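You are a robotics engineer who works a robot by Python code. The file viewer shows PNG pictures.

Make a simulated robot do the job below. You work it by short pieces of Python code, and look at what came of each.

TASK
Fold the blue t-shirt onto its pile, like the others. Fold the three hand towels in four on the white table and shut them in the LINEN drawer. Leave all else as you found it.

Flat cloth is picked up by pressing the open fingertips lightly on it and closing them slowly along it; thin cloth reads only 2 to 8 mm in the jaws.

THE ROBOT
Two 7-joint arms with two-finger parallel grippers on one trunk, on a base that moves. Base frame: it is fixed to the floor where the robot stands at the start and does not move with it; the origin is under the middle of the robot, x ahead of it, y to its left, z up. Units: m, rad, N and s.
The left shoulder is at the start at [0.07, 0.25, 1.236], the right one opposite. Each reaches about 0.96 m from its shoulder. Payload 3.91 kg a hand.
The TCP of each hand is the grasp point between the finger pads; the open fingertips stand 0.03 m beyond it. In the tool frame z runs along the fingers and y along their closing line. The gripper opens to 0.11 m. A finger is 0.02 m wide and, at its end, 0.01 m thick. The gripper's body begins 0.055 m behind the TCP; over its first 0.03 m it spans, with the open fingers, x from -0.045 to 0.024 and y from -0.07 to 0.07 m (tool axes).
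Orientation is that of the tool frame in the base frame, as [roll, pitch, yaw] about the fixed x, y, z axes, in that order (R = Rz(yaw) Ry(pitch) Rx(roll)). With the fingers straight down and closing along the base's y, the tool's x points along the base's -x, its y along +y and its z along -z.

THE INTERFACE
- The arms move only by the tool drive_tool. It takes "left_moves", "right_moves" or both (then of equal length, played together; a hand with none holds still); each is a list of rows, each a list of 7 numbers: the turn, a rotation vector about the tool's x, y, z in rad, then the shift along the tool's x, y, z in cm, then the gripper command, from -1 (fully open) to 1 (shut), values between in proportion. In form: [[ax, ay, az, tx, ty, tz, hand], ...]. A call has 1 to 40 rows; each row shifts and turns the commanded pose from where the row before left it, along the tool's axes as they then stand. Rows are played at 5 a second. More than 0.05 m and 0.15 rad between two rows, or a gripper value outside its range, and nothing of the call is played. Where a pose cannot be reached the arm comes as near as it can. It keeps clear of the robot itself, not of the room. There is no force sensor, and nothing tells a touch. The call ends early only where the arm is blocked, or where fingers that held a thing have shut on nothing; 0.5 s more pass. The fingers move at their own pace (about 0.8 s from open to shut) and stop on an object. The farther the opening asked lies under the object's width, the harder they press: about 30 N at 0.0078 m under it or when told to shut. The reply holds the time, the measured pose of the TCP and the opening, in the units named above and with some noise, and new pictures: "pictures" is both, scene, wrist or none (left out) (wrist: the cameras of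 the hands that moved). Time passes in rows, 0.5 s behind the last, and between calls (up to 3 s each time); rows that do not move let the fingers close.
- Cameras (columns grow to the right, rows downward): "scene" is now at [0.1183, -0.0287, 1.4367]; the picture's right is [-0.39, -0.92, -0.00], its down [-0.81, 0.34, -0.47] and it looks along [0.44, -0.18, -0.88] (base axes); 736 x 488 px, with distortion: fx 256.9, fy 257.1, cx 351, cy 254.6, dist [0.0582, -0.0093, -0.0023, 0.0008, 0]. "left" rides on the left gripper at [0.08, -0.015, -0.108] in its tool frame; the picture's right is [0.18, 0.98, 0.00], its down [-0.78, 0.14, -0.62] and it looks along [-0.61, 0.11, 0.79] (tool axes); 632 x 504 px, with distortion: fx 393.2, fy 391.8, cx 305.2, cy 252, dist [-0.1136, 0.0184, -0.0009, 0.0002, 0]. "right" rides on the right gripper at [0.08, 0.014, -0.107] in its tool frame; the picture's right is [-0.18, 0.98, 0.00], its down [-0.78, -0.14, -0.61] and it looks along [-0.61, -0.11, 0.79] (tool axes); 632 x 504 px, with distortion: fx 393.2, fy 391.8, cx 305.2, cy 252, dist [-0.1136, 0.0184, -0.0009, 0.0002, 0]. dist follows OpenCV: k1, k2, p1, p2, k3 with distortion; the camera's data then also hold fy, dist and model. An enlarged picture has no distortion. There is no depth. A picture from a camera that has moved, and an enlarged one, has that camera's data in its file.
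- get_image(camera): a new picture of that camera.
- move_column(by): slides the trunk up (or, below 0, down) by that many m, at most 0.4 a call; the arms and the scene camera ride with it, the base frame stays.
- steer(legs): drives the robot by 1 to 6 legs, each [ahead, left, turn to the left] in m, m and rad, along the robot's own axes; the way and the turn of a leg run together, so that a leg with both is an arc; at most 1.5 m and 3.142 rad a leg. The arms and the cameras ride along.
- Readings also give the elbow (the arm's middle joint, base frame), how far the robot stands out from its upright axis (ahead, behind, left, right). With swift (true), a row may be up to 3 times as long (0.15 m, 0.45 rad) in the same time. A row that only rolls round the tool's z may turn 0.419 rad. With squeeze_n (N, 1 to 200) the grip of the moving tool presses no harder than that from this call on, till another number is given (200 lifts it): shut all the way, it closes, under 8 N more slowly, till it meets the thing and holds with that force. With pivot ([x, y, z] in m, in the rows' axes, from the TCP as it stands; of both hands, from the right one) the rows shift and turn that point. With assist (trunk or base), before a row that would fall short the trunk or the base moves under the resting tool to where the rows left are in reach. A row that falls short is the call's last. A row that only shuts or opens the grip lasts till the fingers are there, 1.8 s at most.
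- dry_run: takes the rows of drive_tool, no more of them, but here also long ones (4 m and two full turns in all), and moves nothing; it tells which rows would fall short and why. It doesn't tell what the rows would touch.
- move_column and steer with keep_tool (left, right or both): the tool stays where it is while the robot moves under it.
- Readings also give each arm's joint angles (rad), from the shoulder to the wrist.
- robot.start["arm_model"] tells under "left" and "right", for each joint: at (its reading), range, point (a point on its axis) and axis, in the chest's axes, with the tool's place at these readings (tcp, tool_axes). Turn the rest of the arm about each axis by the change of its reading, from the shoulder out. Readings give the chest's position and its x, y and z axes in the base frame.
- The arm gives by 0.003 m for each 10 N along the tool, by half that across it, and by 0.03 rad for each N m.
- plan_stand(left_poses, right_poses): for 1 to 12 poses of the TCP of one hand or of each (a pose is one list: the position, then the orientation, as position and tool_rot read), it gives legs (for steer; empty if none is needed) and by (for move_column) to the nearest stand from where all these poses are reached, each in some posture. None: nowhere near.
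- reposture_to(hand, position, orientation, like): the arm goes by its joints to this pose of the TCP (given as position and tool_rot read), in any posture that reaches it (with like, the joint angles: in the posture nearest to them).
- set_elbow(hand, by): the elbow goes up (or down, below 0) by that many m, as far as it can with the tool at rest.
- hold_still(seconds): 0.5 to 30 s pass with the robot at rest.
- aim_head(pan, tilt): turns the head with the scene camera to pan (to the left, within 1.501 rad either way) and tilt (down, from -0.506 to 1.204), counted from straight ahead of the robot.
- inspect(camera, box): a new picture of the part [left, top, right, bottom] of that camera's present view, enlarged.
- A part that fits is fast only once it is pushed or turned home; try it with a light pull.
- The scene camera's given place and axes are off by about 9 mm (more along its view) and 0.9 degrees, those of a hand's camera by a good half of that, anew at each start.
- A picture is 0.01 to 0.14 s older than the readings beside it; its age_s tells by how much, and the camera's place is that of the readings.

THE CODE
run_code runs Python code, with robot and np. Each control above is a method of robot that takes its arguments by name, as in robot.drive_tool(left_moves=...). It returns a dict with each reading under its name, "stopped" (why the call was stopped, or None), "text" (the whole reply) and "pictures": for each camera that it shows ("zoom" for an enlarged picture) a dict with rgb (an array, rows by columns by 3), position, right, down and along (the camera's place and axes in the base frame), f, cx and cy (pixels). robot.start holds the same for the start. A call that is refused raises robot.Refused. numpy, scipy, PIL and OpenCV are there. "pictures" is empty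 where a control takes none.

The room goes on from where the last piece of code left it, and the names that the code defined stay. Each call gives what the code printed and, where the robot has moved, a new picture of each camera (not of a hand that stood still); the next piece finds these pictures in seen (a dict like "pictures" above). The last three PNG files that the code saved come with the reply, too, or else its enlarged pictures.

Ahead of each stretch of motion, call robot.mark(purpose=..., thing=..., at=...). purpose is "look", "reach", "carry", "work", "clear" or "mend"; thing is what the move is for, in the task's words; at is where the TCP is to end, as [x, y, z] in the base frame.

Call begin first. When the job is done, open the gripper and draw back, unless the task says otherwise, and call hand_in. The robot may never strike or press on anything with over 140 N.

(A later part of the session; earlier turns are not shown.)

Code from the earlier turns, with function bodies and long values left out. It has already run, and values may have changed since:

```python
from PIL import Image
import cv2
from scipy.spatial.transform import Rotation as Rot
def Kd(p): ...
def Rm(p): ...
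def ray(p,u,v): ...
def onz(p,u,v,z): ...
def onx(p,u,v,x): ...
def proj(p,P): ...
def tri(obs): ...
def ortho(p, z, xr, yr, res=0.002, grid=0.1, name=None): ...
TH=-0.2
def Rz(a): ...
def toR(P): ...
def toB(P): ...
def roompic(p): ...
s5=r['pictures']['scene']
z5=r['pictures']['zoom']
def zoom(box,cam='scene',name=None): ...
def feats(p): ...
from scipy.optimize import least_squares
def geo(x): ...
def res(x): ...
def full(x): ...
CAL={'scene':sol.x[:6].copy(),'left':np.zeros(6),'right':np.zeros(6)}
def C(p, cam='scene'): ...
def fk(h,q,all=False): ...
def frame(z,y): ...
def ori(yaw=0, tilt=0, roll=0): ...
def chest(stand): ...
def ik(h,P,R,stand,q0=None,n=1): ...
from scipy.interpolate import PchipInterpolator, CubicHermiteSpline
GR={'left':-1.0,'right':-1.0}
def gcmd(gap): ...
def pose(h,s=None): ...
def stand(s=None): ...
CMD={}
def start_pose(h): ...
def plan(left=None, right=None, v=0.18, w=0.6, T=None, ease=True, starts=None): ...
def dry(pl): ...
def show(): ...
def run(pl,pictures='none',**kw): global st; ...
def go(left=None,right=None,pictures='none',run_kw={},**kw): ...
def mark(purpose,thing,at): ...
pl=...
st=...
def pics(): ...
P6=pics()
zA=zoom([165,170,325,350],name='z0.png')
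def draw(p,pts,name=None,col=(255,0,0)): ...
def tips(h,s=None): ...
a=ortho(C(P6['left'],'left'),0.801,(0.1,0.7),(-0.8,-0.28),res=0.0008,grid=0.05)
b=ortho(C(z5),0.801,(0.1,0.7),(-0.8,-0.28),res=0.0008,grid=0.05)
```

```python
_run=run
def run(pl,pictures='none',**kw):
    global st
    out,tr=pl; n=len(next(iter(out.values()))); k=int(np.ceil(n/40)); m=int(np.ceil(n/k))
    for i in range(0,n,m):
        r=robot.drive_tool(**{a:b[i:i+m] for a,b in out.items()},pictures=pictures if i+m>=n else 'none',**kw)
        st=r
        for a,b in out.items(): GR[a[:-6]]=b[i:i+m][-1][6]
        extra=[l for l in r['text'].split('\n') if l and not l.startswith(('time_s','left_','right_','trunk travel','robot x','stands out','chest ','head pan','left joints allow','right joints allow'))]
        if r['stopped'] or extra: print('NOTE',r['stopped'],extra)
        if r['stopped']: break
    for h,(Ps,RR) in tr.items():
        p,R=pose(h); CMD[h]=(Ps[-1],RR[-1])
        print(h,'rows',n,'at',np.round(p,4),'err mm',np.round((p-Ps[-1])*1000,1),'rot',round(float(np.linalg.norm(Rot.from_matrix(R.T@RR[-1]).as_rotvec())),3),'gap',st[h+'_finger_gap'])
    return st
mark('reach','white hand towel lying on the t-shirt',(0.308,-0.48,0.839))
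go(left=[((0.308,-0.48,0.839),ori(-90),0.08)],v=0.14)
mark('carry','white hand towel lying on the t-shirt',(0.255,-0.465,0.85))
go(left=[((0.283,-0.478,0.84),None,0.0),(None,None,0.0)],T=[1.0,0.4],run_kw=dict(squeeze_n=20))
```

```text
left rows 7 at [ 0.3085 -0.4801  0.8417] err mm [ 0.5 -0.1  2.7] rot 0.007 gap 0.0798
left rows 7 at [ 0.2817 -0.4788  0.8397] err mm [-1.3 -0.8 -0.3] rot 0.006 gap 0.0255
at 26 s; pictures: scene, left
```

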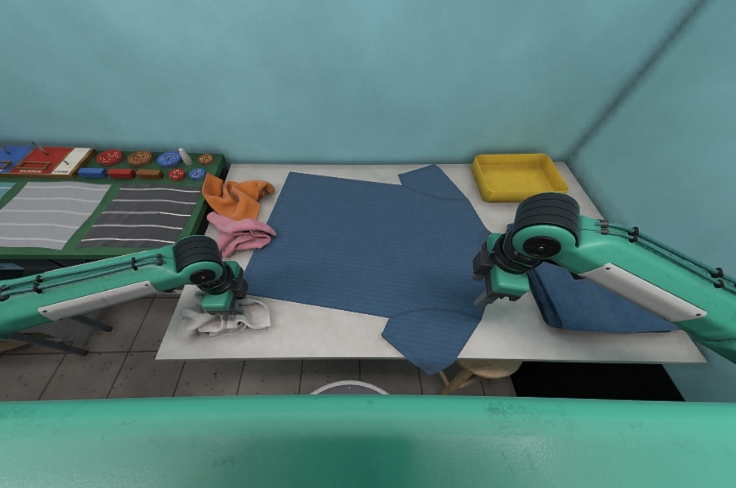

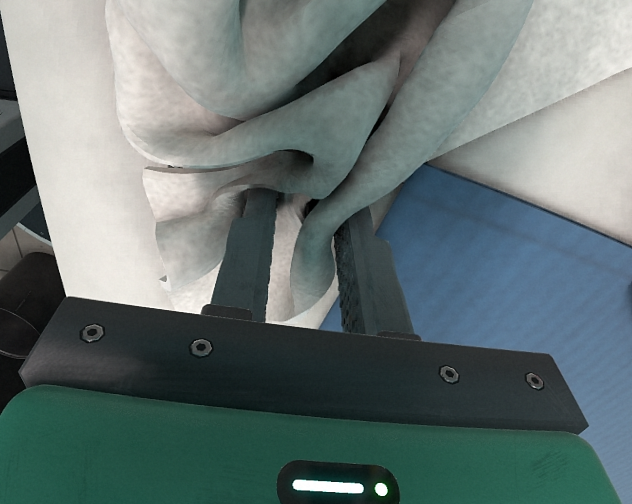

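```python
go(left=[((0.272,-0.476,0.856),None,0.0),((0.245,-0.47,0.85),None,0.0)],v=0.08)
mark('reach','pink hand towel lying on the t-shirt',(0.51,-0.505,0.838))
go(left=[((0.245,-0.47,0.852),None,0.04),((0.255,-0.475,0.91),None,0.05),((0.40,-0.495,0.93),None,0.11),((0.508,-0.503,0.905),None,0.11)],T=[0.5,0.6,0.9,0.9])
zA=zoom([150,170,330,350],name='z0.png')
```

```text
left rows 6 at [ 0.2455 -0.4689  0.8467] err mm [ 0.5  1.1 -3.3] rot 0.011 gap 0.0076
left rows 15 at [ 0.5087 -0.5029  0.9042] err mm [ 0.7  0.1 -0.8] rot 0.005 gap 0.1099
at 33 s; pictures: scene, left, z0.png
```

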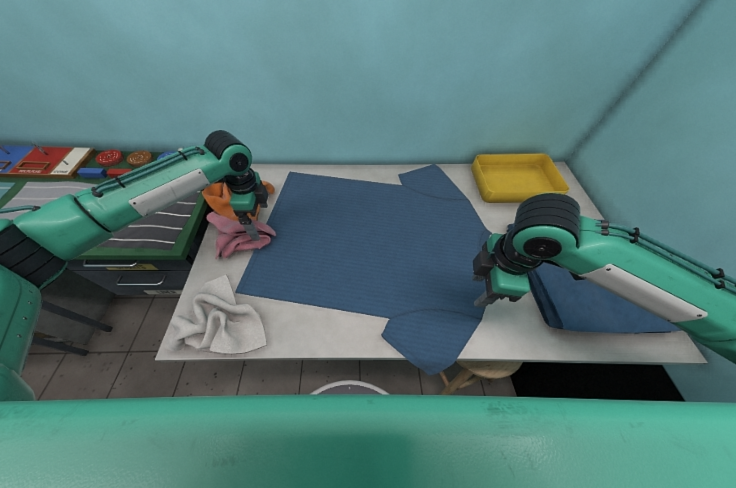

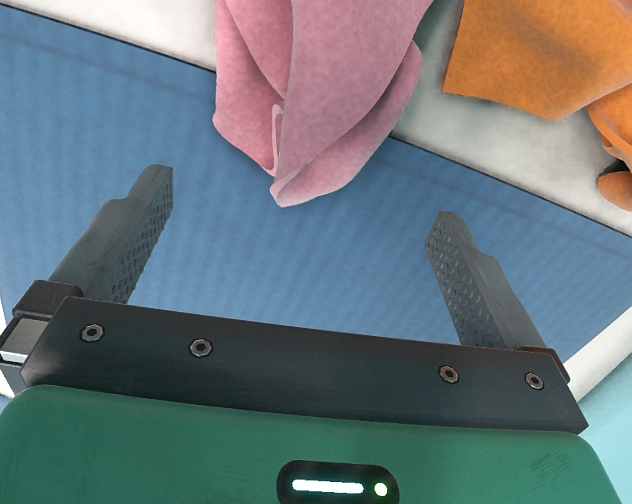

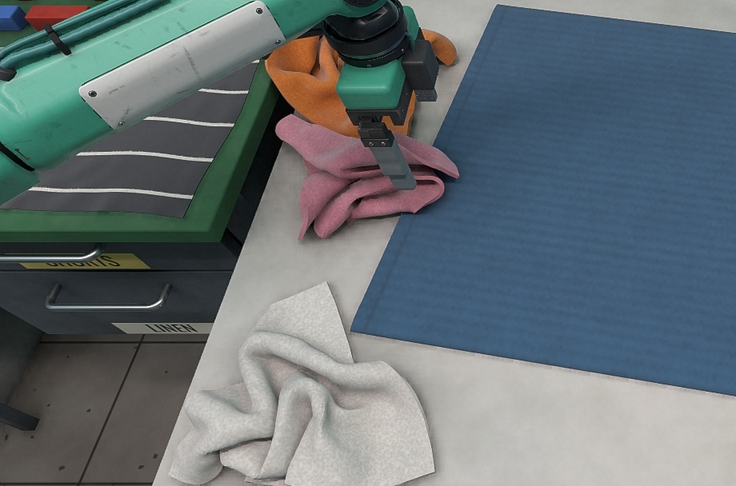

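```python
P7=pics()
print(onz(C(P7['left'],'left'),390,135,0.81),onz(C(P7['left'],'left'),215,122,0.81),onz(C(P7['left'],'left'),283,206,0.82))
go(left=[((0.51,-0.502,0.839),None,0.11)],v=0.12)
mark('carry','pink hand towel lying on the t-shirt',(0.495,-0.425,0.86))
go(left=[(None,None,0.0),(None,None,0.0)],T=[1.0,0.6],run_kw=dict(squeeze_n=30))
go(left=[((0.508,-0.49,0.868),None,0.0),((0.495,-0.425,0.858),None,0.0)],v=0.1)
```

```text
[ 0.5526 -0.4911  0.81  ] [ 0.4599 -0.5005  0.81  ] [ 0.5024 -0.5395  0.82  ]
left rows 5 at [ 0.5102 -0.5015  0.8399] err mm [0.2 0.5 0.9] rot 0.001 gap 0.1099
left rows 8 at [ 0.5102 -0.502   0.8399] err mm [ 0.  -0.5  0. ] rot 0.004 gap 0.0092
left rows 8 at [ 0.4948 -0.4248  0.858 ] err mm [-0.2  0.2  0. ] rot 0.0 gap 0.0092
at 39 s; pictures: scene, left
```

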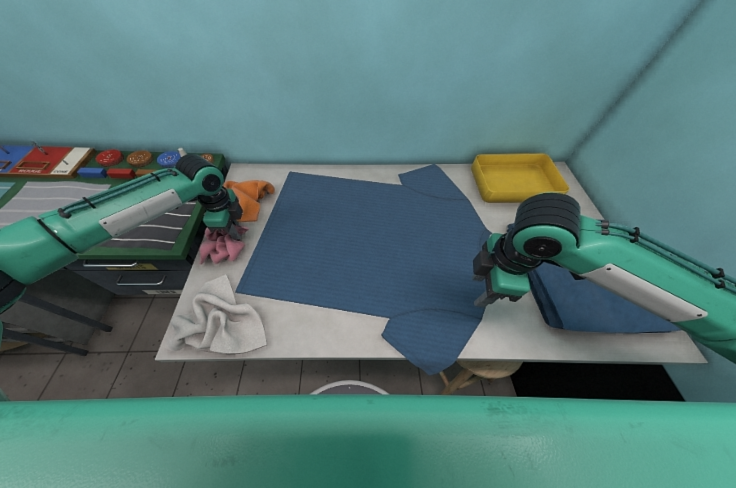

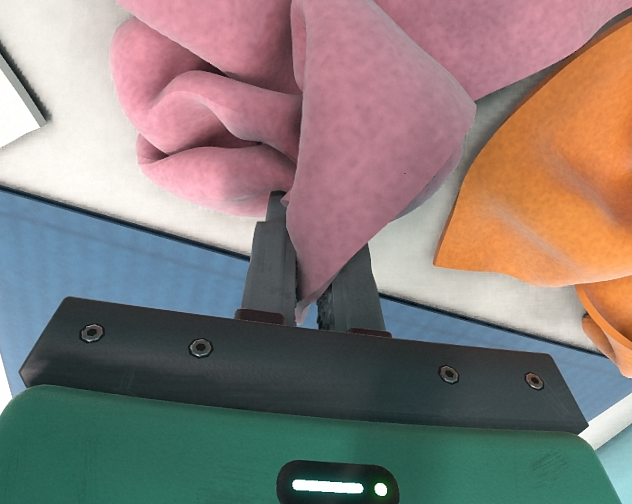

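```python
H=np.array([0.5625,-0.4935]); U=np.array([-0.168,-0.986]); W=np.array([0.986,-0.168])
def S(al,lat,z): return np.r_[H+al*U+lat*W,z]
mark('clear','pink hand towel',(0.49,-0.425,0.93))
go(left=[((0.495,-0.425,0.845),None,0.02),((0.495,-0.425,0.848),None,0.05),((0.485,-0.43,0.925),None,0.05)],T=[0.4,0.3,0.7])
mark('reach','blue t-shirt',S(0.028,-0.22,0.826))
pl=plan(left=[(S(0.02,-0.19,0.905),ori(-100),0.04),(S(0.028,-0.22,0.86),ori(-100),0.04)],right=[(S(0.565,-0.265,0.905),ori(80),0.04),(S(0.565,-0.272,0.86),ori(80),0.04)])
dry(pl); run(pl); show()
P8=pics()
a=ortho(C(P8['left'],'left'),0.801,(0.22,0.46),(-0.62,-0.38),res=0.0004,grid=0.02)
b=ortho(C(P8['right'],'right'),0.801,(0.10,0.34),(-1.12,-0.88),res=0.0004,grid=0.02)
Image.fromarray(np.hstack([a,b])).save('o0.png')
```

```text
left rows 7 at [ 0.4852 -0.4294  0.9245] err mm [ 0.2  0.6 -0.5] rot 0.002 gap 0.0499
8 rows: every row is in reach
left rows 8 at [ 0.3408 -0.4844  0.8597] err mm [-0.  -0.3 -0.3] rot 0.003 gap 0.0398
right rows 8 at [ 0.1992 -1.0049  0.8603] err mm [-0.2  0.   0.3] rot 0.003 gap 0.0398
left [ 0.3408 -0.4844  0.8597] z [-0. -0. -1.] y [ 0.98 -0.17 -0.  ] gap 0.0398 q [0.911, 1.025, -1.319, 2.082, 1.122, -1.456, -0.702] elb [ 0.14 -0.18  1.1 ]
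right [ 0.1992 -1.0049  0.8603] z [-0.  0. -1.] y [-0.98  0.18  0.  ] gap 0.0398 q [0.361, 1.026, -0.948, 2.44, 0.857, -1.653, -0.206] elb [ 0.04 -1.34  1.03]
stand [-0.117 -0.757 -0.008  1.236] t 43.1 out [0.51, 0.29, 0.66, 0.66]
at 43 s; pictures: scene, right, left, o0.png
```

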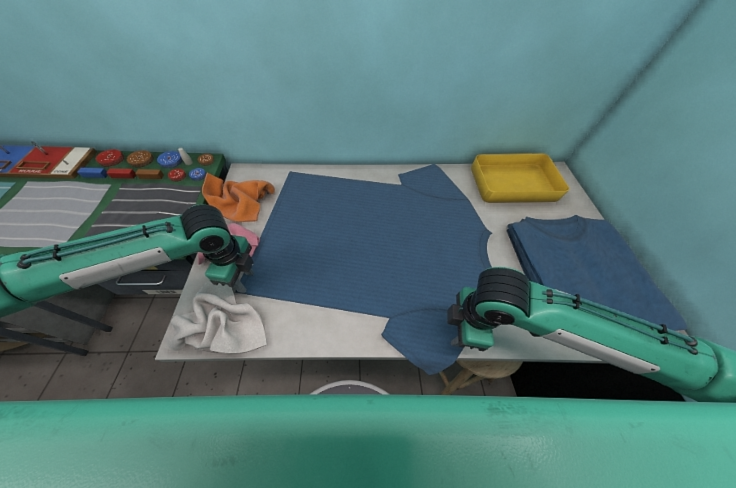

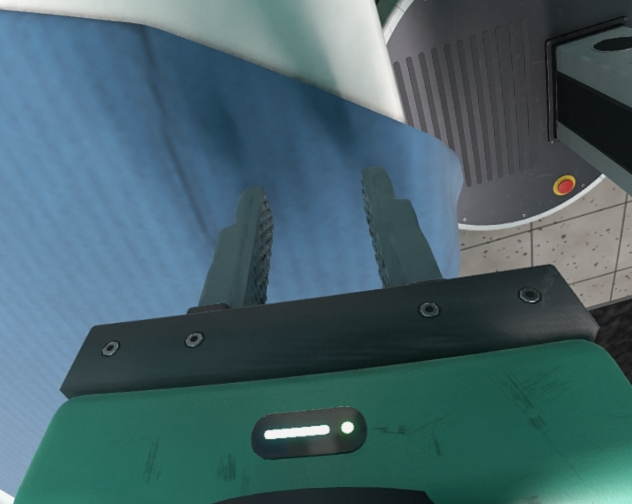

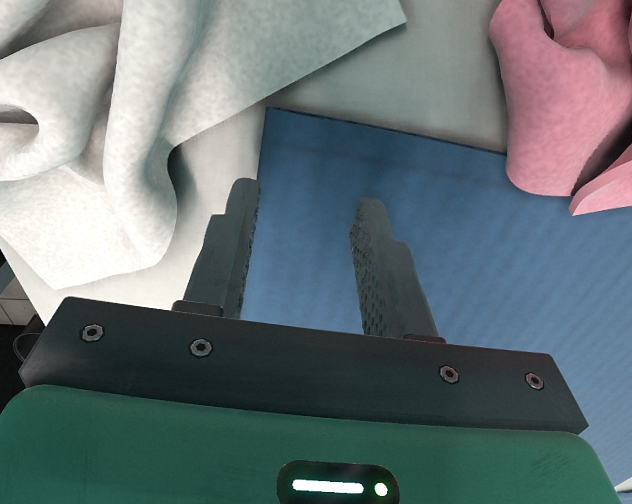

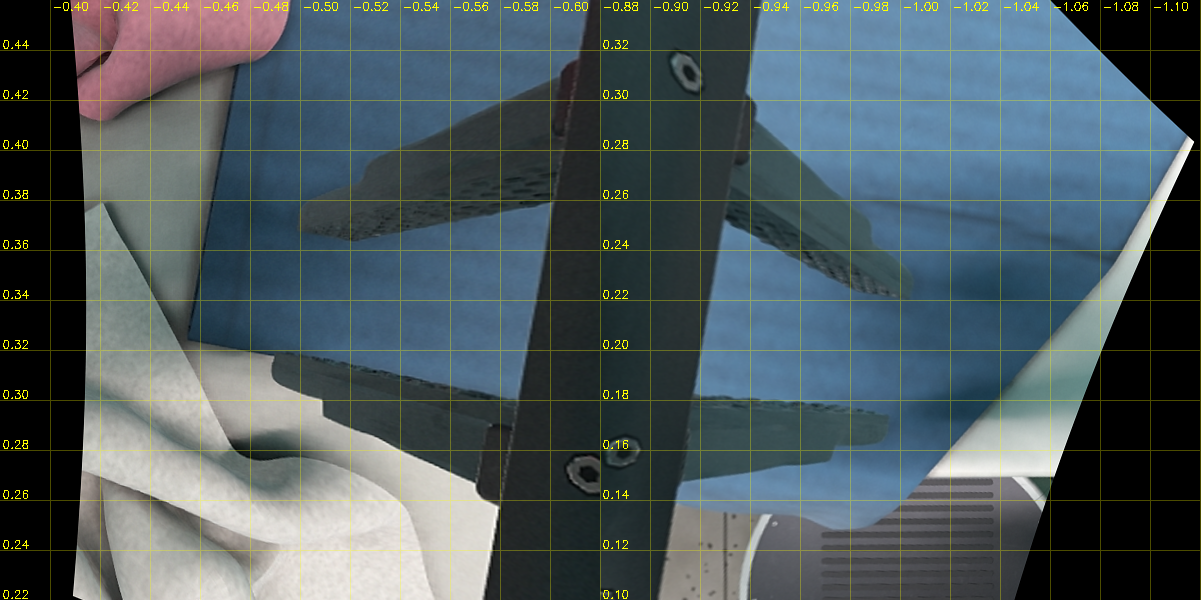

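```python
gl=np.array([0.348,-0.484,0.826]); gr=np.array([0.203,-1.008,0.826])
go(left=[(gl,ori(-100),0.04)],right=[(gr,ori(80),0.04)],v=0.06)
```

```text
left rows 6 at [ 0.3471 -0.4846  0.8329] err mm [-0.9 -0.6  6.9] rot 0.013 gap 0.0396
right rows 6 at [ 0.2019 -1.0078  0.8306] err mm [-1.1  0.2  4.6] rot 0.004 gap 0.0398
at 44 s; pictures: scene, right, left
```

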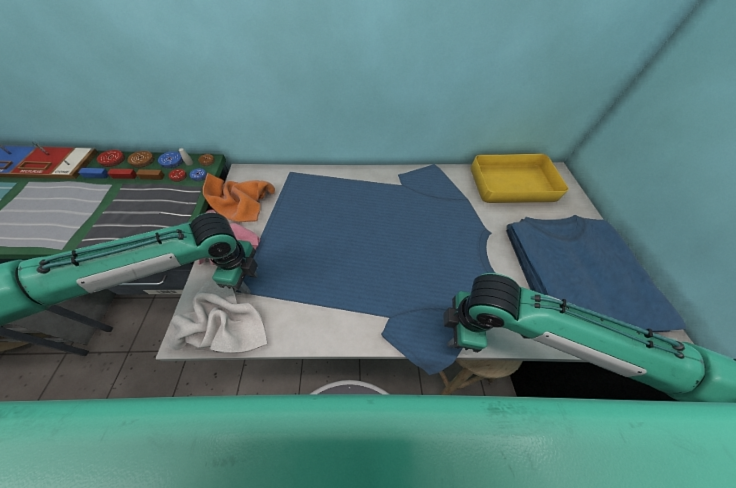

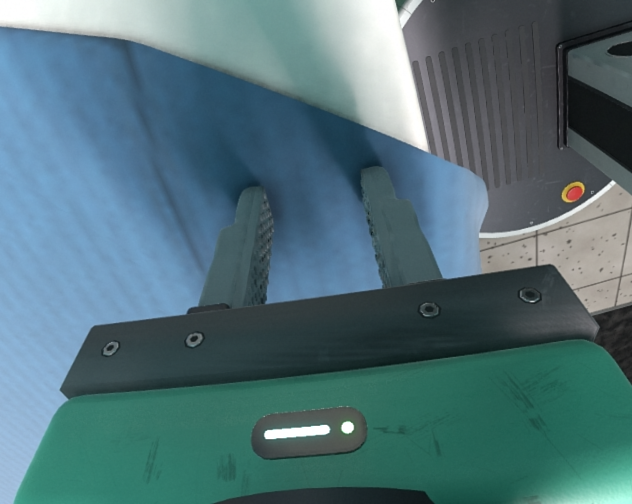

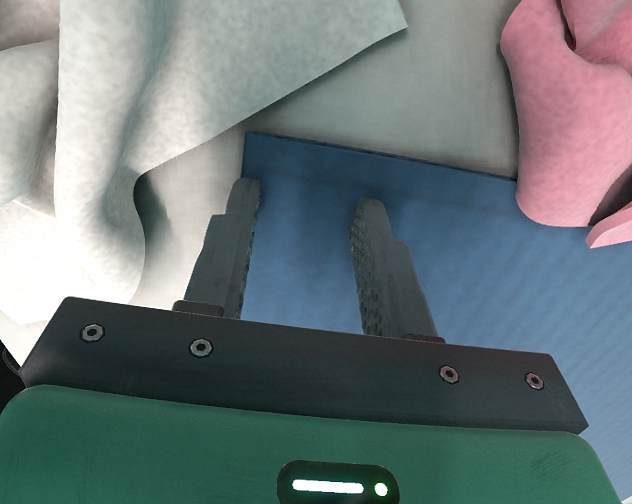

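```python
W3=np.r_[W,0]; U3=np.r_[U,0]
def cmdstart(): return {h:CMD[h] for h in CMD}
mark('work','blue t-shirt',gl+0.016*W3)
go(left=[(gl+0.016*W3+[0,0,0.002],None,0.0),(None,None,0.0)],right=[(gr+0.016*W3,None,0.0),(None,None,0.0)],T=[1.6,0.6],starts=cmdstart(),ease=False,run_kw=dict(squeeze_n=200))
```

```text
left rows 11 at [ 0.3629 -0.4871  0.8333] err mm [-0.9 -0.4  5.3] rot 0.009 gap 0.0055
right rows 11 at [ 0.2175 -1.0098  0.8303] err mm [-1.3  0.9  4.3] rot 0.008 gap 0.0051
at 52 s; pictures: scene, right, left
```

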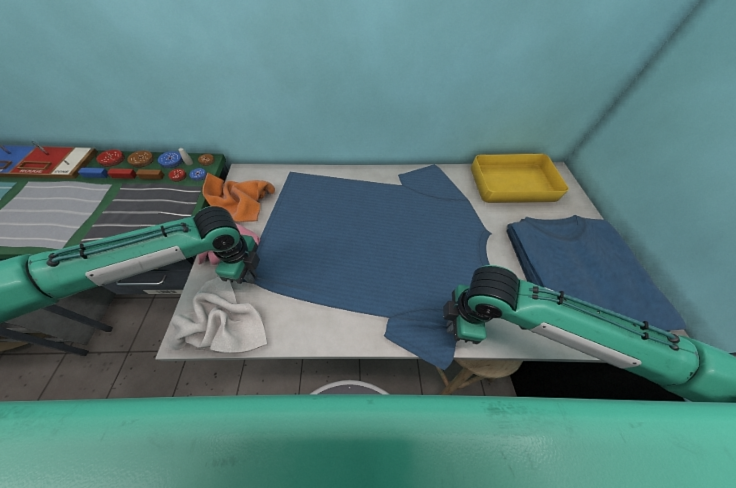

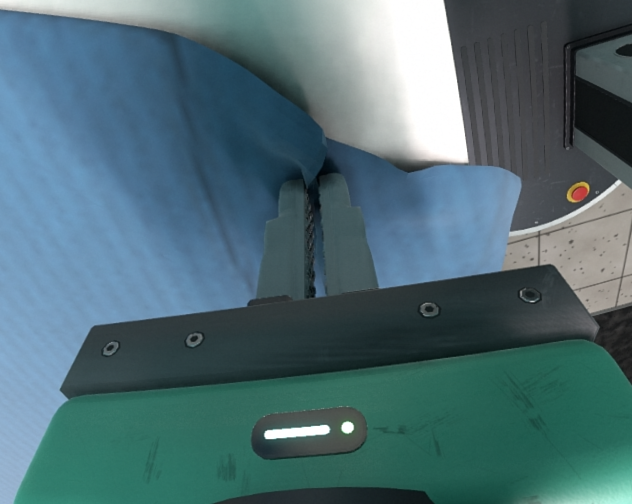

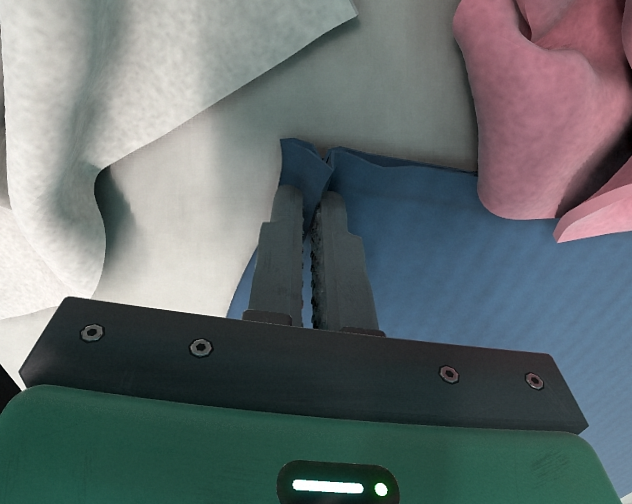

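```python
def start_pose(h):
    p,R=pose(h)
    if h in CMD and not st['stopped'] and 0.002<np.linalg.norm(p-CMD[h][0])<0.02: return CMD[h]
    return p,R
def arc(p0,p1,hgt,R0,R1,n=6,gap=0.0,z0=None):
    ks=[]; p0=np.array(p0,float); p1=np.array(p1,float)
    rv=Rot.from_matrix(R0.T@R1).as_rotvec()
    for i in range(1,n+1):
        a=np.pi*i/n; f=0.6*(1-np.cos(a))/2+0.4*i/n
        p=p0+(p1-p0)*f; p[2]+=hgt*np.sin(a)
        ks.append((p,R0@Rot.from_rotvec(rv*i/n).as_matrix(),gap))
    return ks
def tiltw(R,deg,axis):
    return Rot.from_rotvec(np.radians(deg)*np.array(axis)).as_matrix()@R
# fingers lean back toward the fold (toward the robot) at the end
RL1=tiltw(ori(-100),-20,U3); RR1=tiltw(ori(80),-20,U3)
print(RL1[:,2],RR1[:,2])
eL=S(0.030,-0.060,0.844); eR=S(0.567,-0.018,0.843)
pl=plan(left=arc(pose('left')[0],eL,0.052,ori(-100),RL1),right=arc(pose('right')[0],eR,0.092,ori(80),RR1),v=0.11)
dry(pl)
```

```text
[-0.3372  0.0575 -0.9397] [-0.3372  0.0575 -0.9397]
17 rows: every row is in reach
at 52 s; pictures: scene
```

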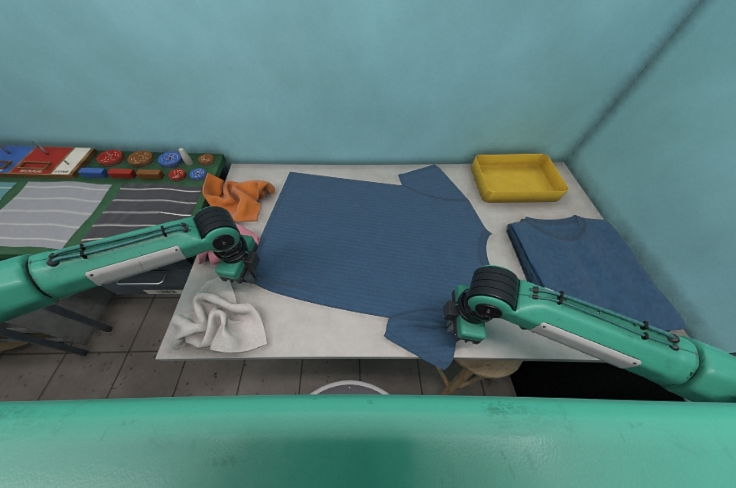

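```python
eL=S(0.030,-0.057,0.844); eR=S(0.567,-0.016,0.843)
mark('work','blue t-shirt',eL)
run(plan(left=arc(pose('left')[0],eL,0.052,ori(-100),RL1),right=arc(pose('right')[0],eR,0.092,ori(80),RR1),v=0.11))
def top(box=(150,140,560,400),z=0.805,xr=(0.1,0.9),yr=(-1.3,-0.3),name='o0.png',res=0.001,grid=0.05,zname='z0.png'):
    zz=C(zoom(box,name=zname)); ortho(zz,z,xr,yr,res=res,grid=grid,name=name); return zz
zB=top()
```

```text
left rows 17 at [ 0.5004 -0.5141  0.845 ] err mm [-0.8 -0.6  1. ] rot 0.009 gap 0.0053
right rows 17 at [ 0.4515 -1.049   0.8431] err mm [0.  0.9 0.1] rot 0.006 gap 0.0048
at 55 s; pictures: scene, right, left, z0.png, o0.png
```

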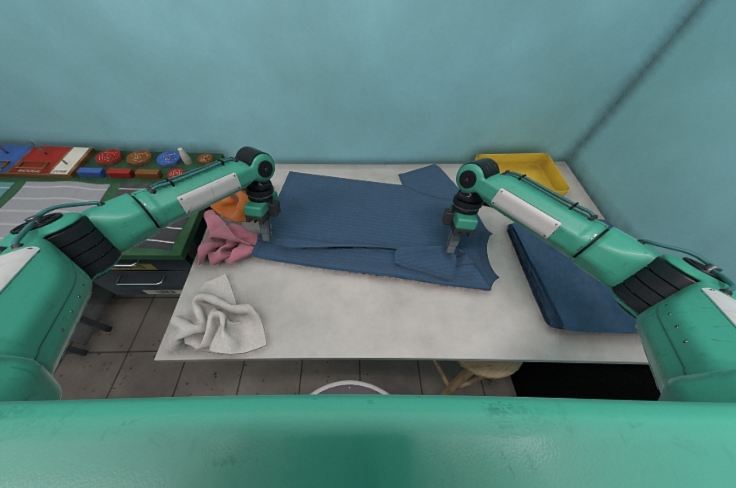

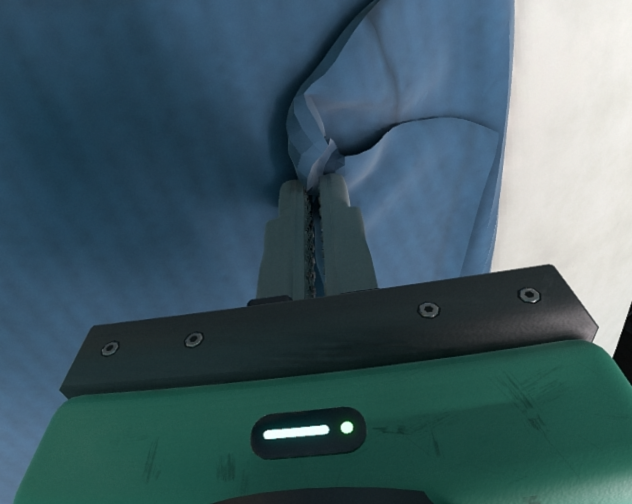

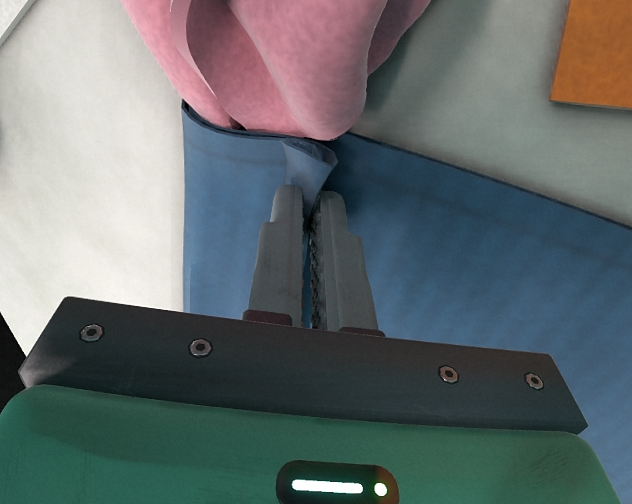

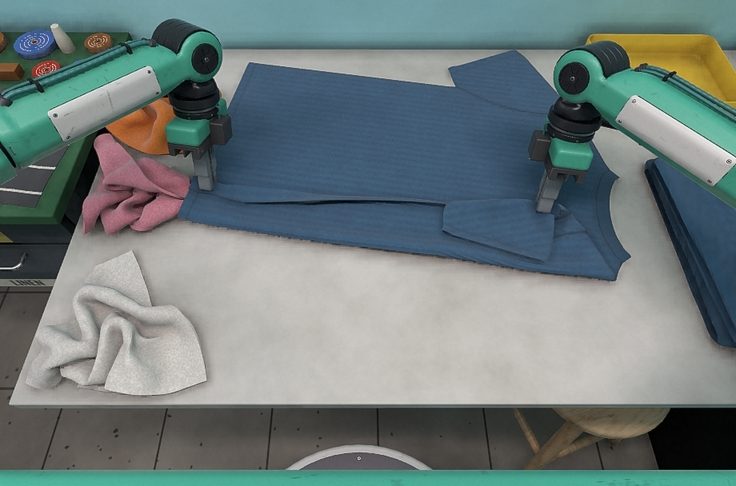

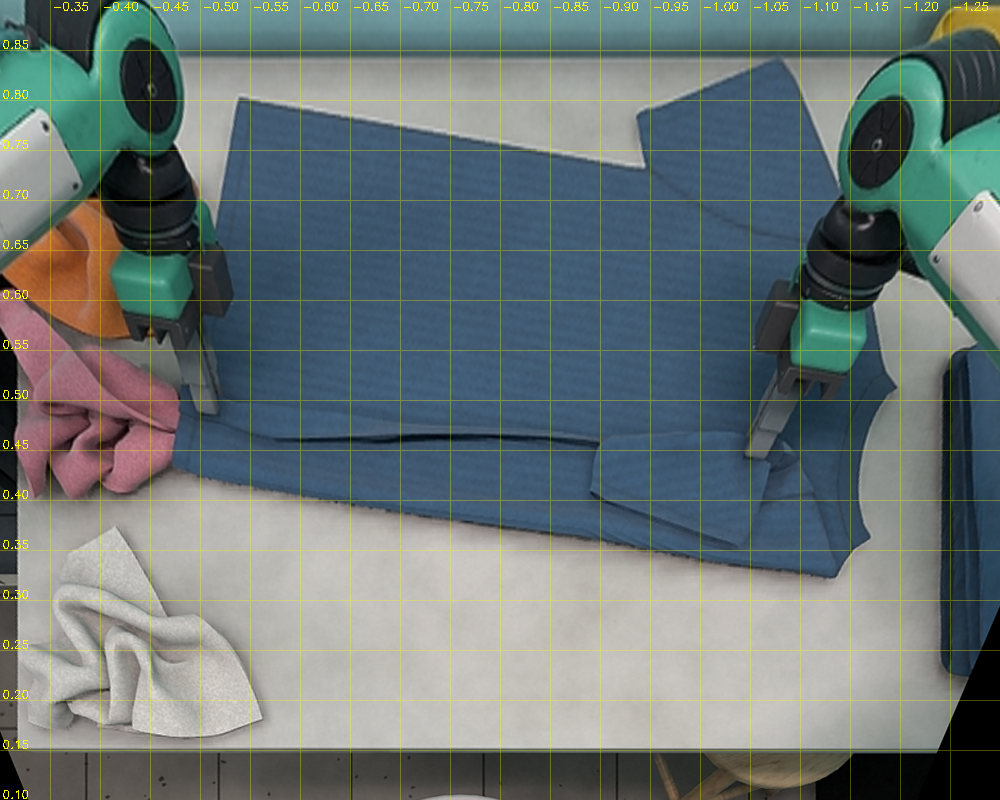

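```python
mark('clear','blue t-shirt',S(0.035,0.02,0.92))
pL,pR=pose('left')[0],pose('right')[0]
go(left=[(pL+0.012*W3+[0,0,-0.002],None,0.03),(pL+0.04*W3+[0,0,0.004],None,0.03),(S(0.035,0.02,0.92),ori(-70),0.04)],
   right=[(pR+0.006*W3,None,0.025),(pR+0.012*W3+[0,0,0.03],None,0.03),(S(0.55,0.06,0.92),ori(50),0.04)],T=[0.6,0.5,1.1])
zB=top()
def P6d(p,R): return [*map(float,toB(p)),*map(float,Rot.from_matrix(Rz(TH)@R).as_euler('xyz'))]
def pstand(L=None,R=None):
    kw={}
    if L: kw['left_poses']=[P6d(*k) for k in L]
    if R: kw['right_poses']=[P6d(*k) for k in R]
    r=robot.plan_stand(**kw); print(r['text']); return r
pstand([(S(0.033,0.223,0.83),ori(-10,30))],[(S(0.53,0.32,0.83),ori(-10,30))])
pstand([(S(0.64,0.11,0.835),ori(-10,20)),(S(0.03,0.11,0.85),ori(-10,20))],[(S(0.64,-0.11,0.835),ori(-10,0)),(S(0.03,-0.11,0.85),ori(-10,0))])
```

```text
left rows 13 at [ 0.5776 -0.5304  0.9195] err mm [ 1.3  0.9 -0.5] rot 0.004 gap 0.0398
right rows 13 at [ 0.5297 -1.0464  0.9196] err mm [ 0.4 -0.6 -0.4] rot 0.002 gap 0.0412
legs: [[0.15, 0.0, 0.0]]
by: -0.1
legs: None
by: None
at 59 s; pictures: scene, right, left, z0.png, o0.png
```

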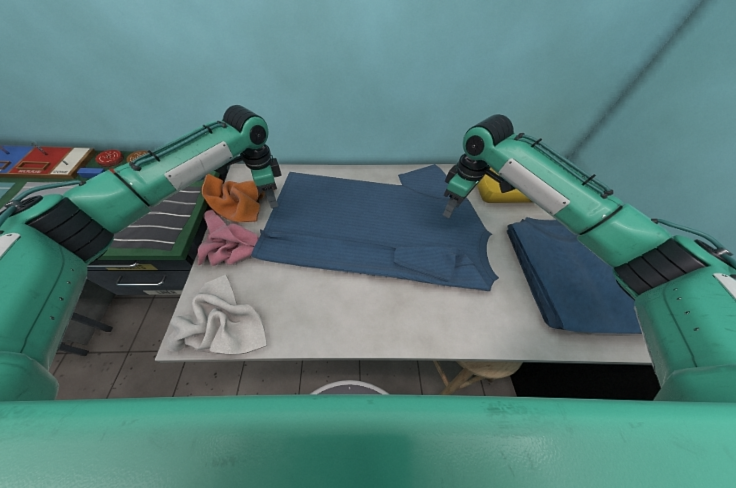

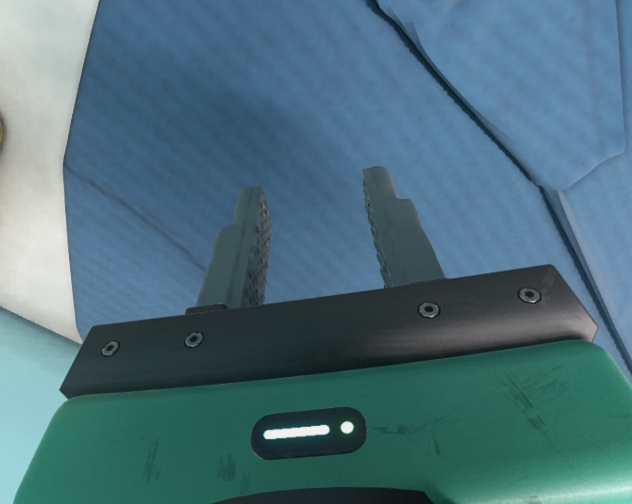

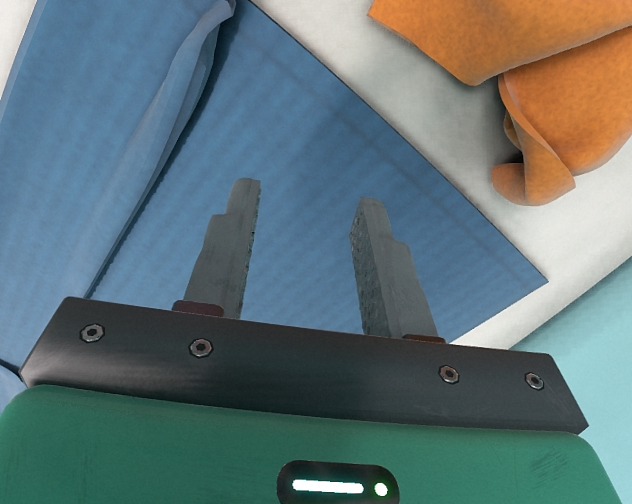

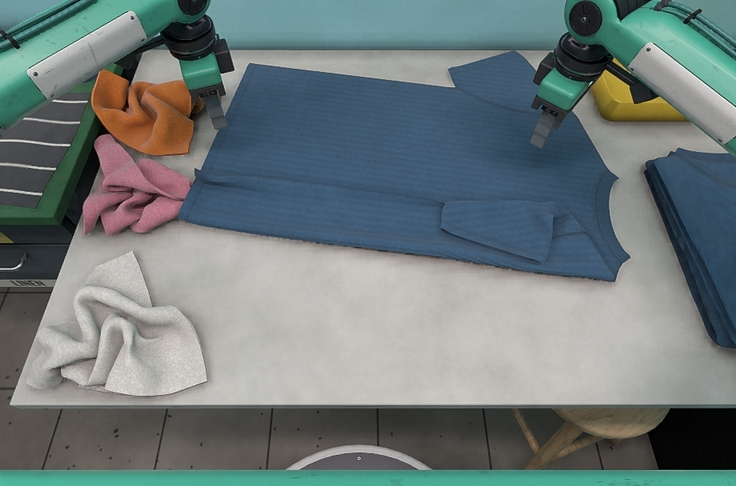

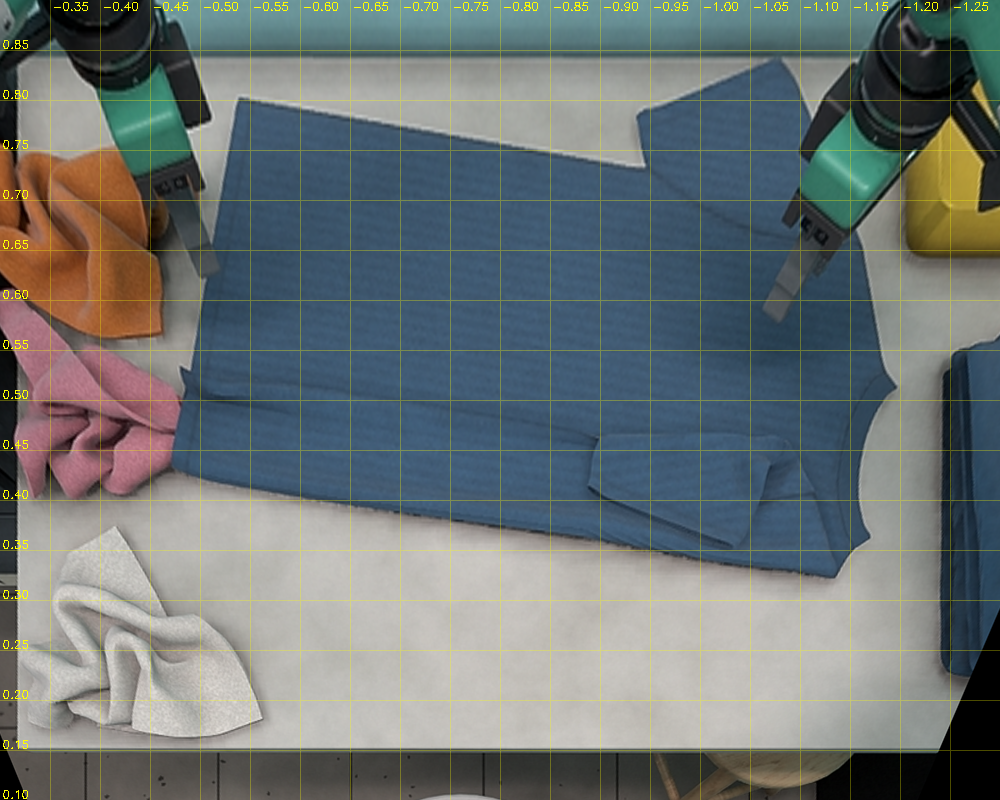

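```python
def chk(stand_,lst,verbose=True):
    worst=0
    for h,P,R in lst:
        best=None
        for q0 in ([0.9,0.5,-1.0,1.4,0.7,-1.3,0.5],[1.3,0.2,-1.4,1.2,1.0,-1.2,0.8]):
            q,ep,er,el=ik(h,P,R,stand_,np.array(q0))
            if best is None or ep+er*0.3<best[1]+best[2]*0.3-1e-4: best=(q,ep,er,el)
        q,ep,er,el=best; worst=max(worst,ep+0.3*er)
        if verbose: print('  ',h,np.round(P,2),'q',np.round(q,2),round(ep,3),round(er,3),'elb',np.round(el,2))
    return worst
far=[('left',S(0.033,0.223,0.83),ori(-10,30)),('right',S(0.53,0.32,0.83),ori(-10,30))]
half=[('left',S(0.64,0.11,0.835),ori(-10,25)),('right',S(0.64,-0.11,0.835),ori(-10,0)),('left',S(0.03,0.11,0.85),ori(-10,10)),('right',S(0.03,-0.11,0.85),ori(-10,25))]
for sd in [(-0.03,-0.80,-0.17,1.236),(-0.01,-0.80,-0.2,1.136),(0.0,-0.80,-0.25,1.136)]:
    print(sd); chk(sd,far+half)
```

```text
(-0.03, -0.8, -0.17, 1.236)
   left [ 0.78 -0.56  0.83] q [ 0.79  0.67 -0.84  1.24  0.76 -1.05  0.42] 0.0 0.0 elb [ 0.36 -0.37  1.02]
   right [ 0.79 -1.07  0.83] q [ 1.06  0.11 -1.02  0.67  0.62 -0.99  0.56] 0.0 0.0 elb [ 0.34 -1.14  1.05]
   left [ 0.56 -1.14  0.84] q [ 1.03 -0.38 -1.36  0.75  0.53 -1.29  1.18] 0.0 0.0 elb [ 0.36 -0.78  1.05]
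   right [ 0.35 -1.11  0.84] q [ 0.58  0.89 -1.03  2.12  0.94 -1.61  1.05] 0.0 0.0 elb [ 0.1  -1.38  1.02]
   left [ 0.67 -0.54  0.85] q [ 0.78  0.83 -0.89  1.51  0.98 -1.43  0.5 ] 0.0 0.0 elb [ 0.33 -0.32  1.04]
   right [ 0.45 -0.5   0.85] q [ 0.9  -0.4  -1.57  1.25  0.47 -1.53  1.61] 0.055 0.117 elb [ 0.3  -0.93  1.01]
(-0.01, -0.8, -0.2, 1.136)
   left [ 0.78 -0.56  0.83] q [ 0.84  0.82 -0.81  1.49  0.83 -1.23  0.51] 0.0 0.0 elb [ 0.38 -0.34  0.96]
   right [ 0.79 -1.07  0.83] q [ 1.11  0.18 -0.99  0.96  0.63 -1.23  0.62] 0.0 0.0 elb [ 0.35 -1.18  0.97]
   left [ 0.56 -1.14  0.84] q [ 1.13 -0.28 -1.3   1.04  0.59 -1.54  1.25] 0.0 0.0 elb [ 0.42 -0.77  0.98]
   right [ 0.35 -1.11  0.84] q [ 0.73  0.91 -0.97  2.28  1.14 -1.79  1.14] 0.0 0.0 elb [ 0.13 -1.39  0.95]
   left [ 0.67 -0.54  0.85] q [ 0.84  0.96 -0.83  1.71  1.09 -1.59  0.59] 0.0 0.0 elb [ 0.36 -0.29  0.98]
   right [ 0.45 -0.5   0.85] q [ 1.13 -0.4  -1.57  1.43  0.71 -1.62  1.72] 0.066 0.14 elb [ 0.36 -0.95  0.98]
(0.0, -0.8, -0.25, 1.136)
   left [ 0.78 -0.56  0.83] q [ 0.76  0.9  -0.75  1.57  0.84 -1.24  0.54] 0.0 0.0 elb [ 0.39 -0.33  0.96]
   right [ 0.79 -1.07  0.83] q [ 1.13  0.13 -1.03  0.94  0.64 -1.22  0.62] 0.0 0.0 elb [ 0.35 -1.18  0.98]
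   left [ 0.56 -1.14  0.84] q [ 1.19 -0.2  -1.41  1.13  0.71 -1.53  1.36] 0.0 0.0 elb [ 0.46 -0.76  1.  ]
   right [ 0.35 -1.11  0.84] q [ 0.75  0.85 -0.98  2.27  1.12 -1.82  1.13] 0.0 0.0 elb [ 0.12 -1.39  0.94]
   left [ 0.67 -0.54  0.85] q [ 0.8   1.07 -0.82  1.78  1.14 -1.54  0.63] 0.0 0.0 elb [ 0.37 -0.28  1.  ]
   right [ 0.45 -0.5   0.85] q [ 1.08 -0.4  -1.57  1.48  0.66 -1.61  1.69] 0.079 0.167 elb [ 0.36 -0.97  0.97]
at 59 s; pictures: none, as the robot has not moved
```

```python
print('base front',onz(C(seen['scene']),351,381,0.25),onz(C(seen['scene']),351,381,0.35))
print('stool feet',onz(C(z5),443,398,0.0),onz(C(s5),429,426,0.0))
far2=far+[('left',S(0.033,0.04,0.85),ori(-10,45)),('right',S(0.53,-0.05,0.85),ori(-10,45))]
for sd in [(0.0,-0.79,-0.24,1.236),(-0.015,-0.79,-0.22,1.236)]:
    print(sd); chk(sd,far2+half[:2])
```

```text
base front [ 0.1711 -0.7652  0.25  ] [ 0.1589 -0.7649  0.35  ]
stool feet [ 0.3987 -1.0679  0.    ] [ 0.1075 -1.1719  0.    ]
(0.0, -0.79, -0.24, 1.236)
   left [ 0.78 -0.56  0.83] q [ 0.65  0.79 -0.76  1.43  0.72 -1.08  0.52] 0.0 0.0 elb [ 0.38 -0.34  1.01]
   right [ 0.79 -1.07  0.83] q [ 1.05  0.11 -1.1   0.77  0.64 -1.01  0.6 ] 0.0 0.0 elb [ 0.34 -1.16  1.05]
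   left [ 0.6  -0.53  0.85] q [ 0.25  1.22 -0.81  2.08  0.23 -0.88  1.22] 0.0 0.0 elb [ 0.26 -0.22  1.09]
   right [ 0.42 -1.01  0.85] q [ 0.37  0.6  -1.1   2.2  -0.1  -1.45  1.14] 0.0 0.0 elb [ 0.09 -1.29  0.92]
   left [ 0.56 -1.14  0.84] q [ 0.98 -0.29 -1.31  0.92  0.45 -1.4   1.26] 0.0 0.0 elb [ 0.4  -0.77  1.03]
   right [ 0.35 -1.11  0.84] q [ 0.58  0.87 -1.04  2.15  0.92 -1.63  1.02] 0.0 0.0 elb [ 0.09 -1.37  1.02]
(-0.015, -0.79, -0.22, 1.236)
   left [ 0.78 -0.56  0.83] q [ 0.71  0.74 -0.79  1.36  0.73 -1.07  0.48] 0.0 0.0 elb [ 0.37 -0.35  1.01]
   right [ 0.79 -1.07  0.83] q [ 1.07  0.09 -1.06  0.69  0.64 -0.99  0.56] 0.0 0.0 elb [ 0.34 -1.14  1.05]
   left [ 0.6  -0.53  0.85] q [ 0.3   1.16 -0.82  2.03  0.28 -0.88  1.13] 0.0 0.0 elb [ 0.25 -0.22  1.08]
   right [ 0.42 -1.01  0.85] q [ 0.39  0.6  -1.09  2.18 -0.08 -1.45  1.15] 0.0 0.0 elb [ 0.09 -1.29  0.93]
   left [ 0.56 -1.14  0.84] q [ 1.03 -0.32 -1.38  0.84  0.54 -1.33  1.25] 0.0 0.0 elb [ 0.39 -0.77  1.05]
   right [ 0.35 -1.11  0.84] q [ 0.58  0.87 -1.03  2.12  0.93 -1.63  1.02] 0.0 0.0 elb [ 0.09 -1.37  1.02]
at 59 s; pictures: none, as the robot has not moved
```

```python
def leg_to(x,y,hd,frm=None):
    s=frm or stand(); d=Rz(s[2]).T@np.array([x-s[0],y-s[1],0]); th=hd-s[2]
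    V=np.eye(2) if abs(th)<1e-4 else np.array([[np.sin(th),-(1-np.cos(th))],[1-np.cos(th),np.sin(th)]])/th
    a=np.linalg.solve(V,d[:2]); return [float(a[0]),float(a[1]),float(th)]
def drive(x,y,hd,**kw):
    global st
    st=robot.steer(legs=[leg_to(x,y,hd)],**kw); CMD.clear()
    print('stopped',st['stopped'],'stand',np.round(stand(),3))
mark('reach','blue t-shirt',S(0.033,0.223,0.83))
drive(0.0,-0.79,-0.24,keep_tool='both'); show()
pl=plan(left=[(S(0.04,0.15,0.90),ori(-30,20),0.04),(S(0.036,0.212,0.862),ori(-10,30),0.04)],right=[(S(0.54,0.22,0.90),ori(10,20),0.04),(S(0.53,0.305,0.862),ori(-10,30),0.04)])
dry(pl)
```

```text
stopped None stand [ 0.003 -0.787 -0.231  1.237]
left [ 0.5782 -0.5278  0.919 ] z [-0.01 -0.   -1.  ] y [ 0.94  0.34 -0.01] gap 0.0398 q [0.937, 1.197, -1.152, 1.957, 1.306, -1.487, -0.265] elb [ 0.35 -0.24  1.15]
right [ 0.532 -1.044  0.92 ] z [-0. -0. -1.] y [-0.76  0.64  0.  ] gap 0.0412 q [0.979, 0.522, -1.107, 1.74, 1.084, -1.775, -0.054] elb [ 0.27 -1.3   1.05]
stand [ 0.003 -0.787 -0.231  1.237] t 61.8 out [0.63, 0.29, 0.7, 0.51]
12 rows: every row is in reach
at 62 s; pictures: scene
```

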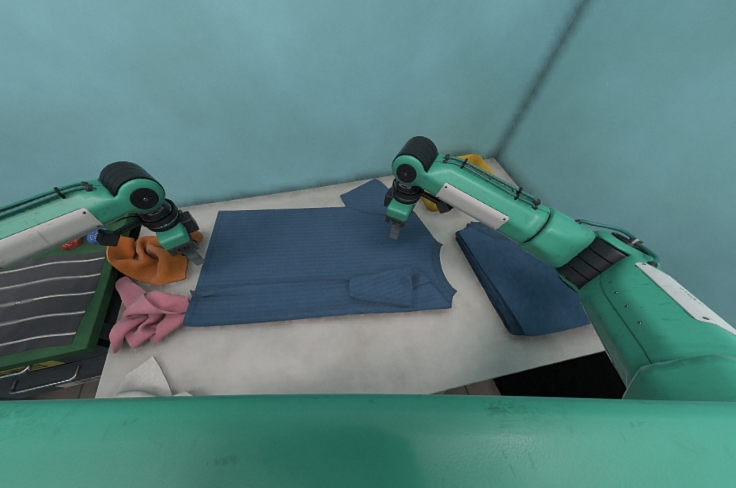

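```python
run(pl); show()
P9=pics()
a=ortho(C(P9['left'],'left'),0.803,(0.64,0.88),(-0.68,-0.44),res=0.0004,grid=0.02)
b=ortho(C(P9['right'],'right'),0.801,(0.64,0.88),(-1.19,-0.95),res=0.0004,grid=0.02)
Image.fromarray(np.hstack([a,b])).save('o0.png')
```

```text
left rows 12 at [ 0.7659 -0.5647  0.8622] err mm [ 0.4 -0.1  0.2] rot 0.005 gap 0.0398
right rows 12 at [ 0.7748 -1.0686  0.8616] err mm [ 0.6 -1.2 -0.4] rot 0.005 gap 0.0412
left [ 0.7659 -0.5647  0.8622] z [ 0.49 -0.09 -0.87] y [ 0.18  0.98 -0.  ] gap 0.0398 q [0.834, 0.927, -1.044, 1.559, 0.829, -1.049, 0.693] elb [ 0.39 -0.31  1.07]
right [ 0.7748 -1.0686  0.8616] z [ 0.49 -0.08 -0.87] y [0.17 0.98 0.  ] gap 0.0412 q [0.99, 0.188, -0.976, 1.012, 0.552, -1.171, 0.63] elb [ 0.33 -1.18  1.03]
stand [ 0.003 -0.787 -0.231  1.237] t 65.3 out [0.84, 0.29, 0.64, 0.4]
at 65 s; pictures: scene, right, left, o0.png
```

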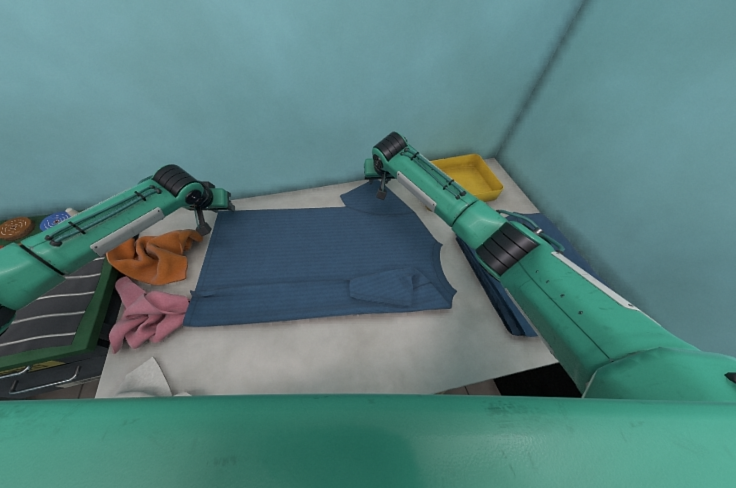

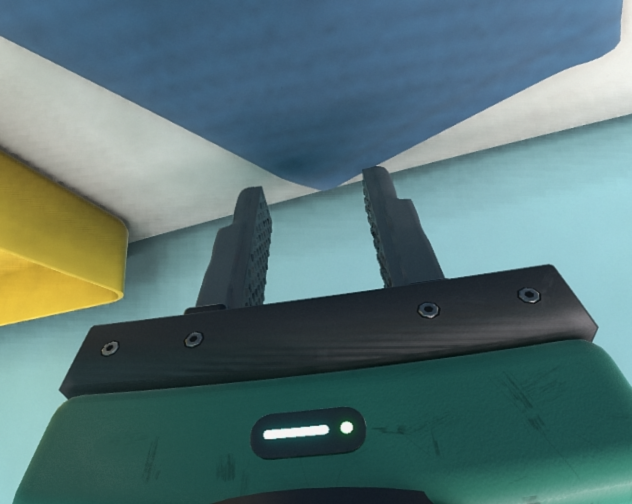

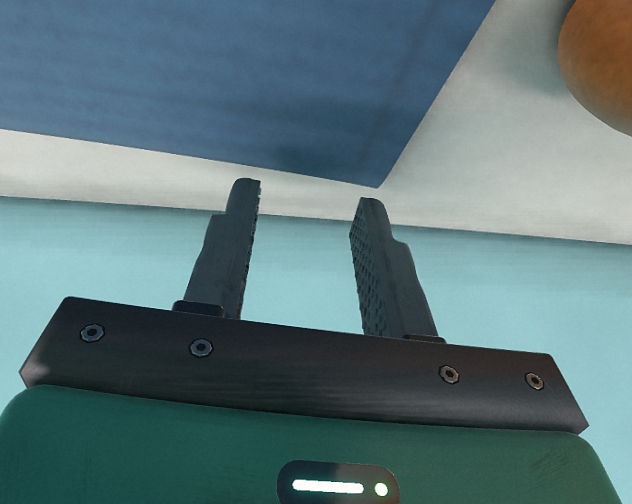

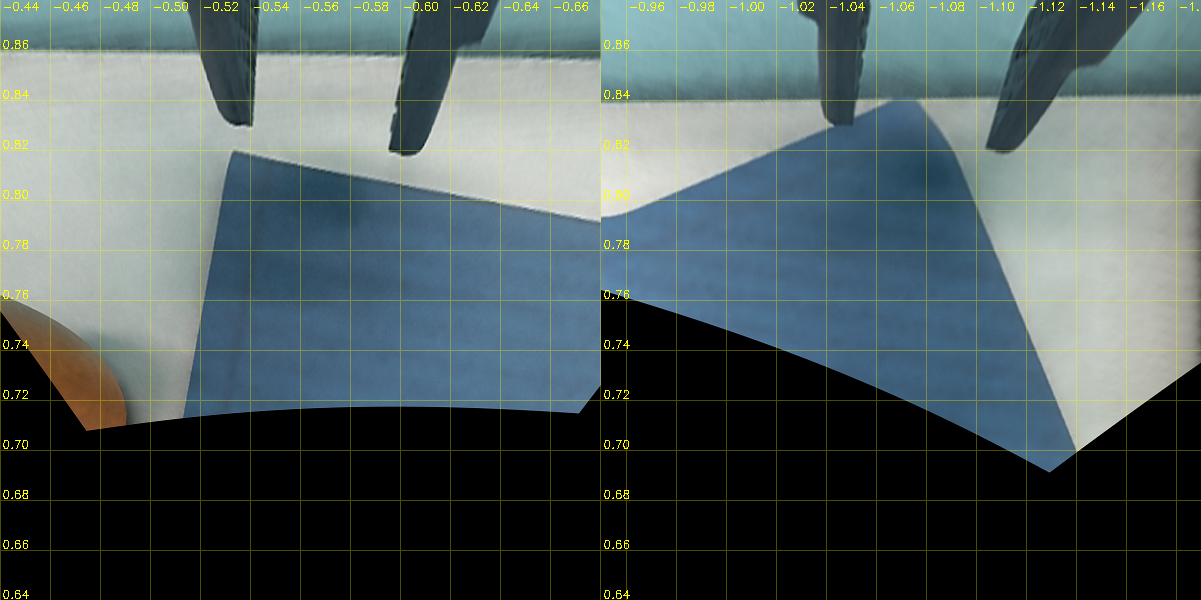

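```python
obs={'left':[(P9['left'],st,[(261,180),(359,198)])],'right':[(P9['right'],st,[(262,186),(362,168)])]}
for h in ('left','right'):
    def f(x):
        CAL[h]=x; r=[]
        for p,s,uv in obs[h]:
            pp,R=pose(h,s); g=s[h+'_finger_gap']/2
            X=[pp+R@np.array([0.0095,sy*g,0.0295]) for sy in (-1,1)]
            r+=list((proj(C(p,h),X)-np.array(uv)).ravel()/1.5)
        return np.r_[r,x[:3]/0.005,x[3:]/0.003]
    s_=least_squares(f,np.zeros(6),x_scale=0.001); CAL[h]=s_.x; print(h,s_.x,s_.fun[:4])
print('corner',onz(C(P9['left'],'left'),379,188,0.803), 'wall',onz(C(P9['left'],'left'),450,225,0.799))
print('sleeve',onz(C(P9['right'],'right'),325,190,0.801),onz(C(P9['right'],'right'),140,107,0.801),onz(C(P9['right'],'right'),500,95,0.801))
print('near corner',onz(C(P8['left'],'left'),266,107,0.803))
```

```text
left [ 0.0015 -0.0001 -0.0012 -0.0008 -0.0029 -0.0018] [-0.4538  0.5383  0.4225 -0.7526]
right [-0.0005 -0.0019  0.0007 -0.0037  0.0017 -0.0018] [-0.7583 -0.4393  0.4918  0.5342]
corner [ 0.8132 -0.5334  0.803 ] wall [ 0.8552 -0.4832  0.799 ]
sleeve [ 0.8422 -1.0782  0.801 ] [ 0.7455 -1.1268  0.801 ] [ 0.8009 -0.9863  0.801 ]
near corner [ 0.3236 -0.4507  0.803 ]
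at 65 s; pictures: none, as the robot has not moved
```

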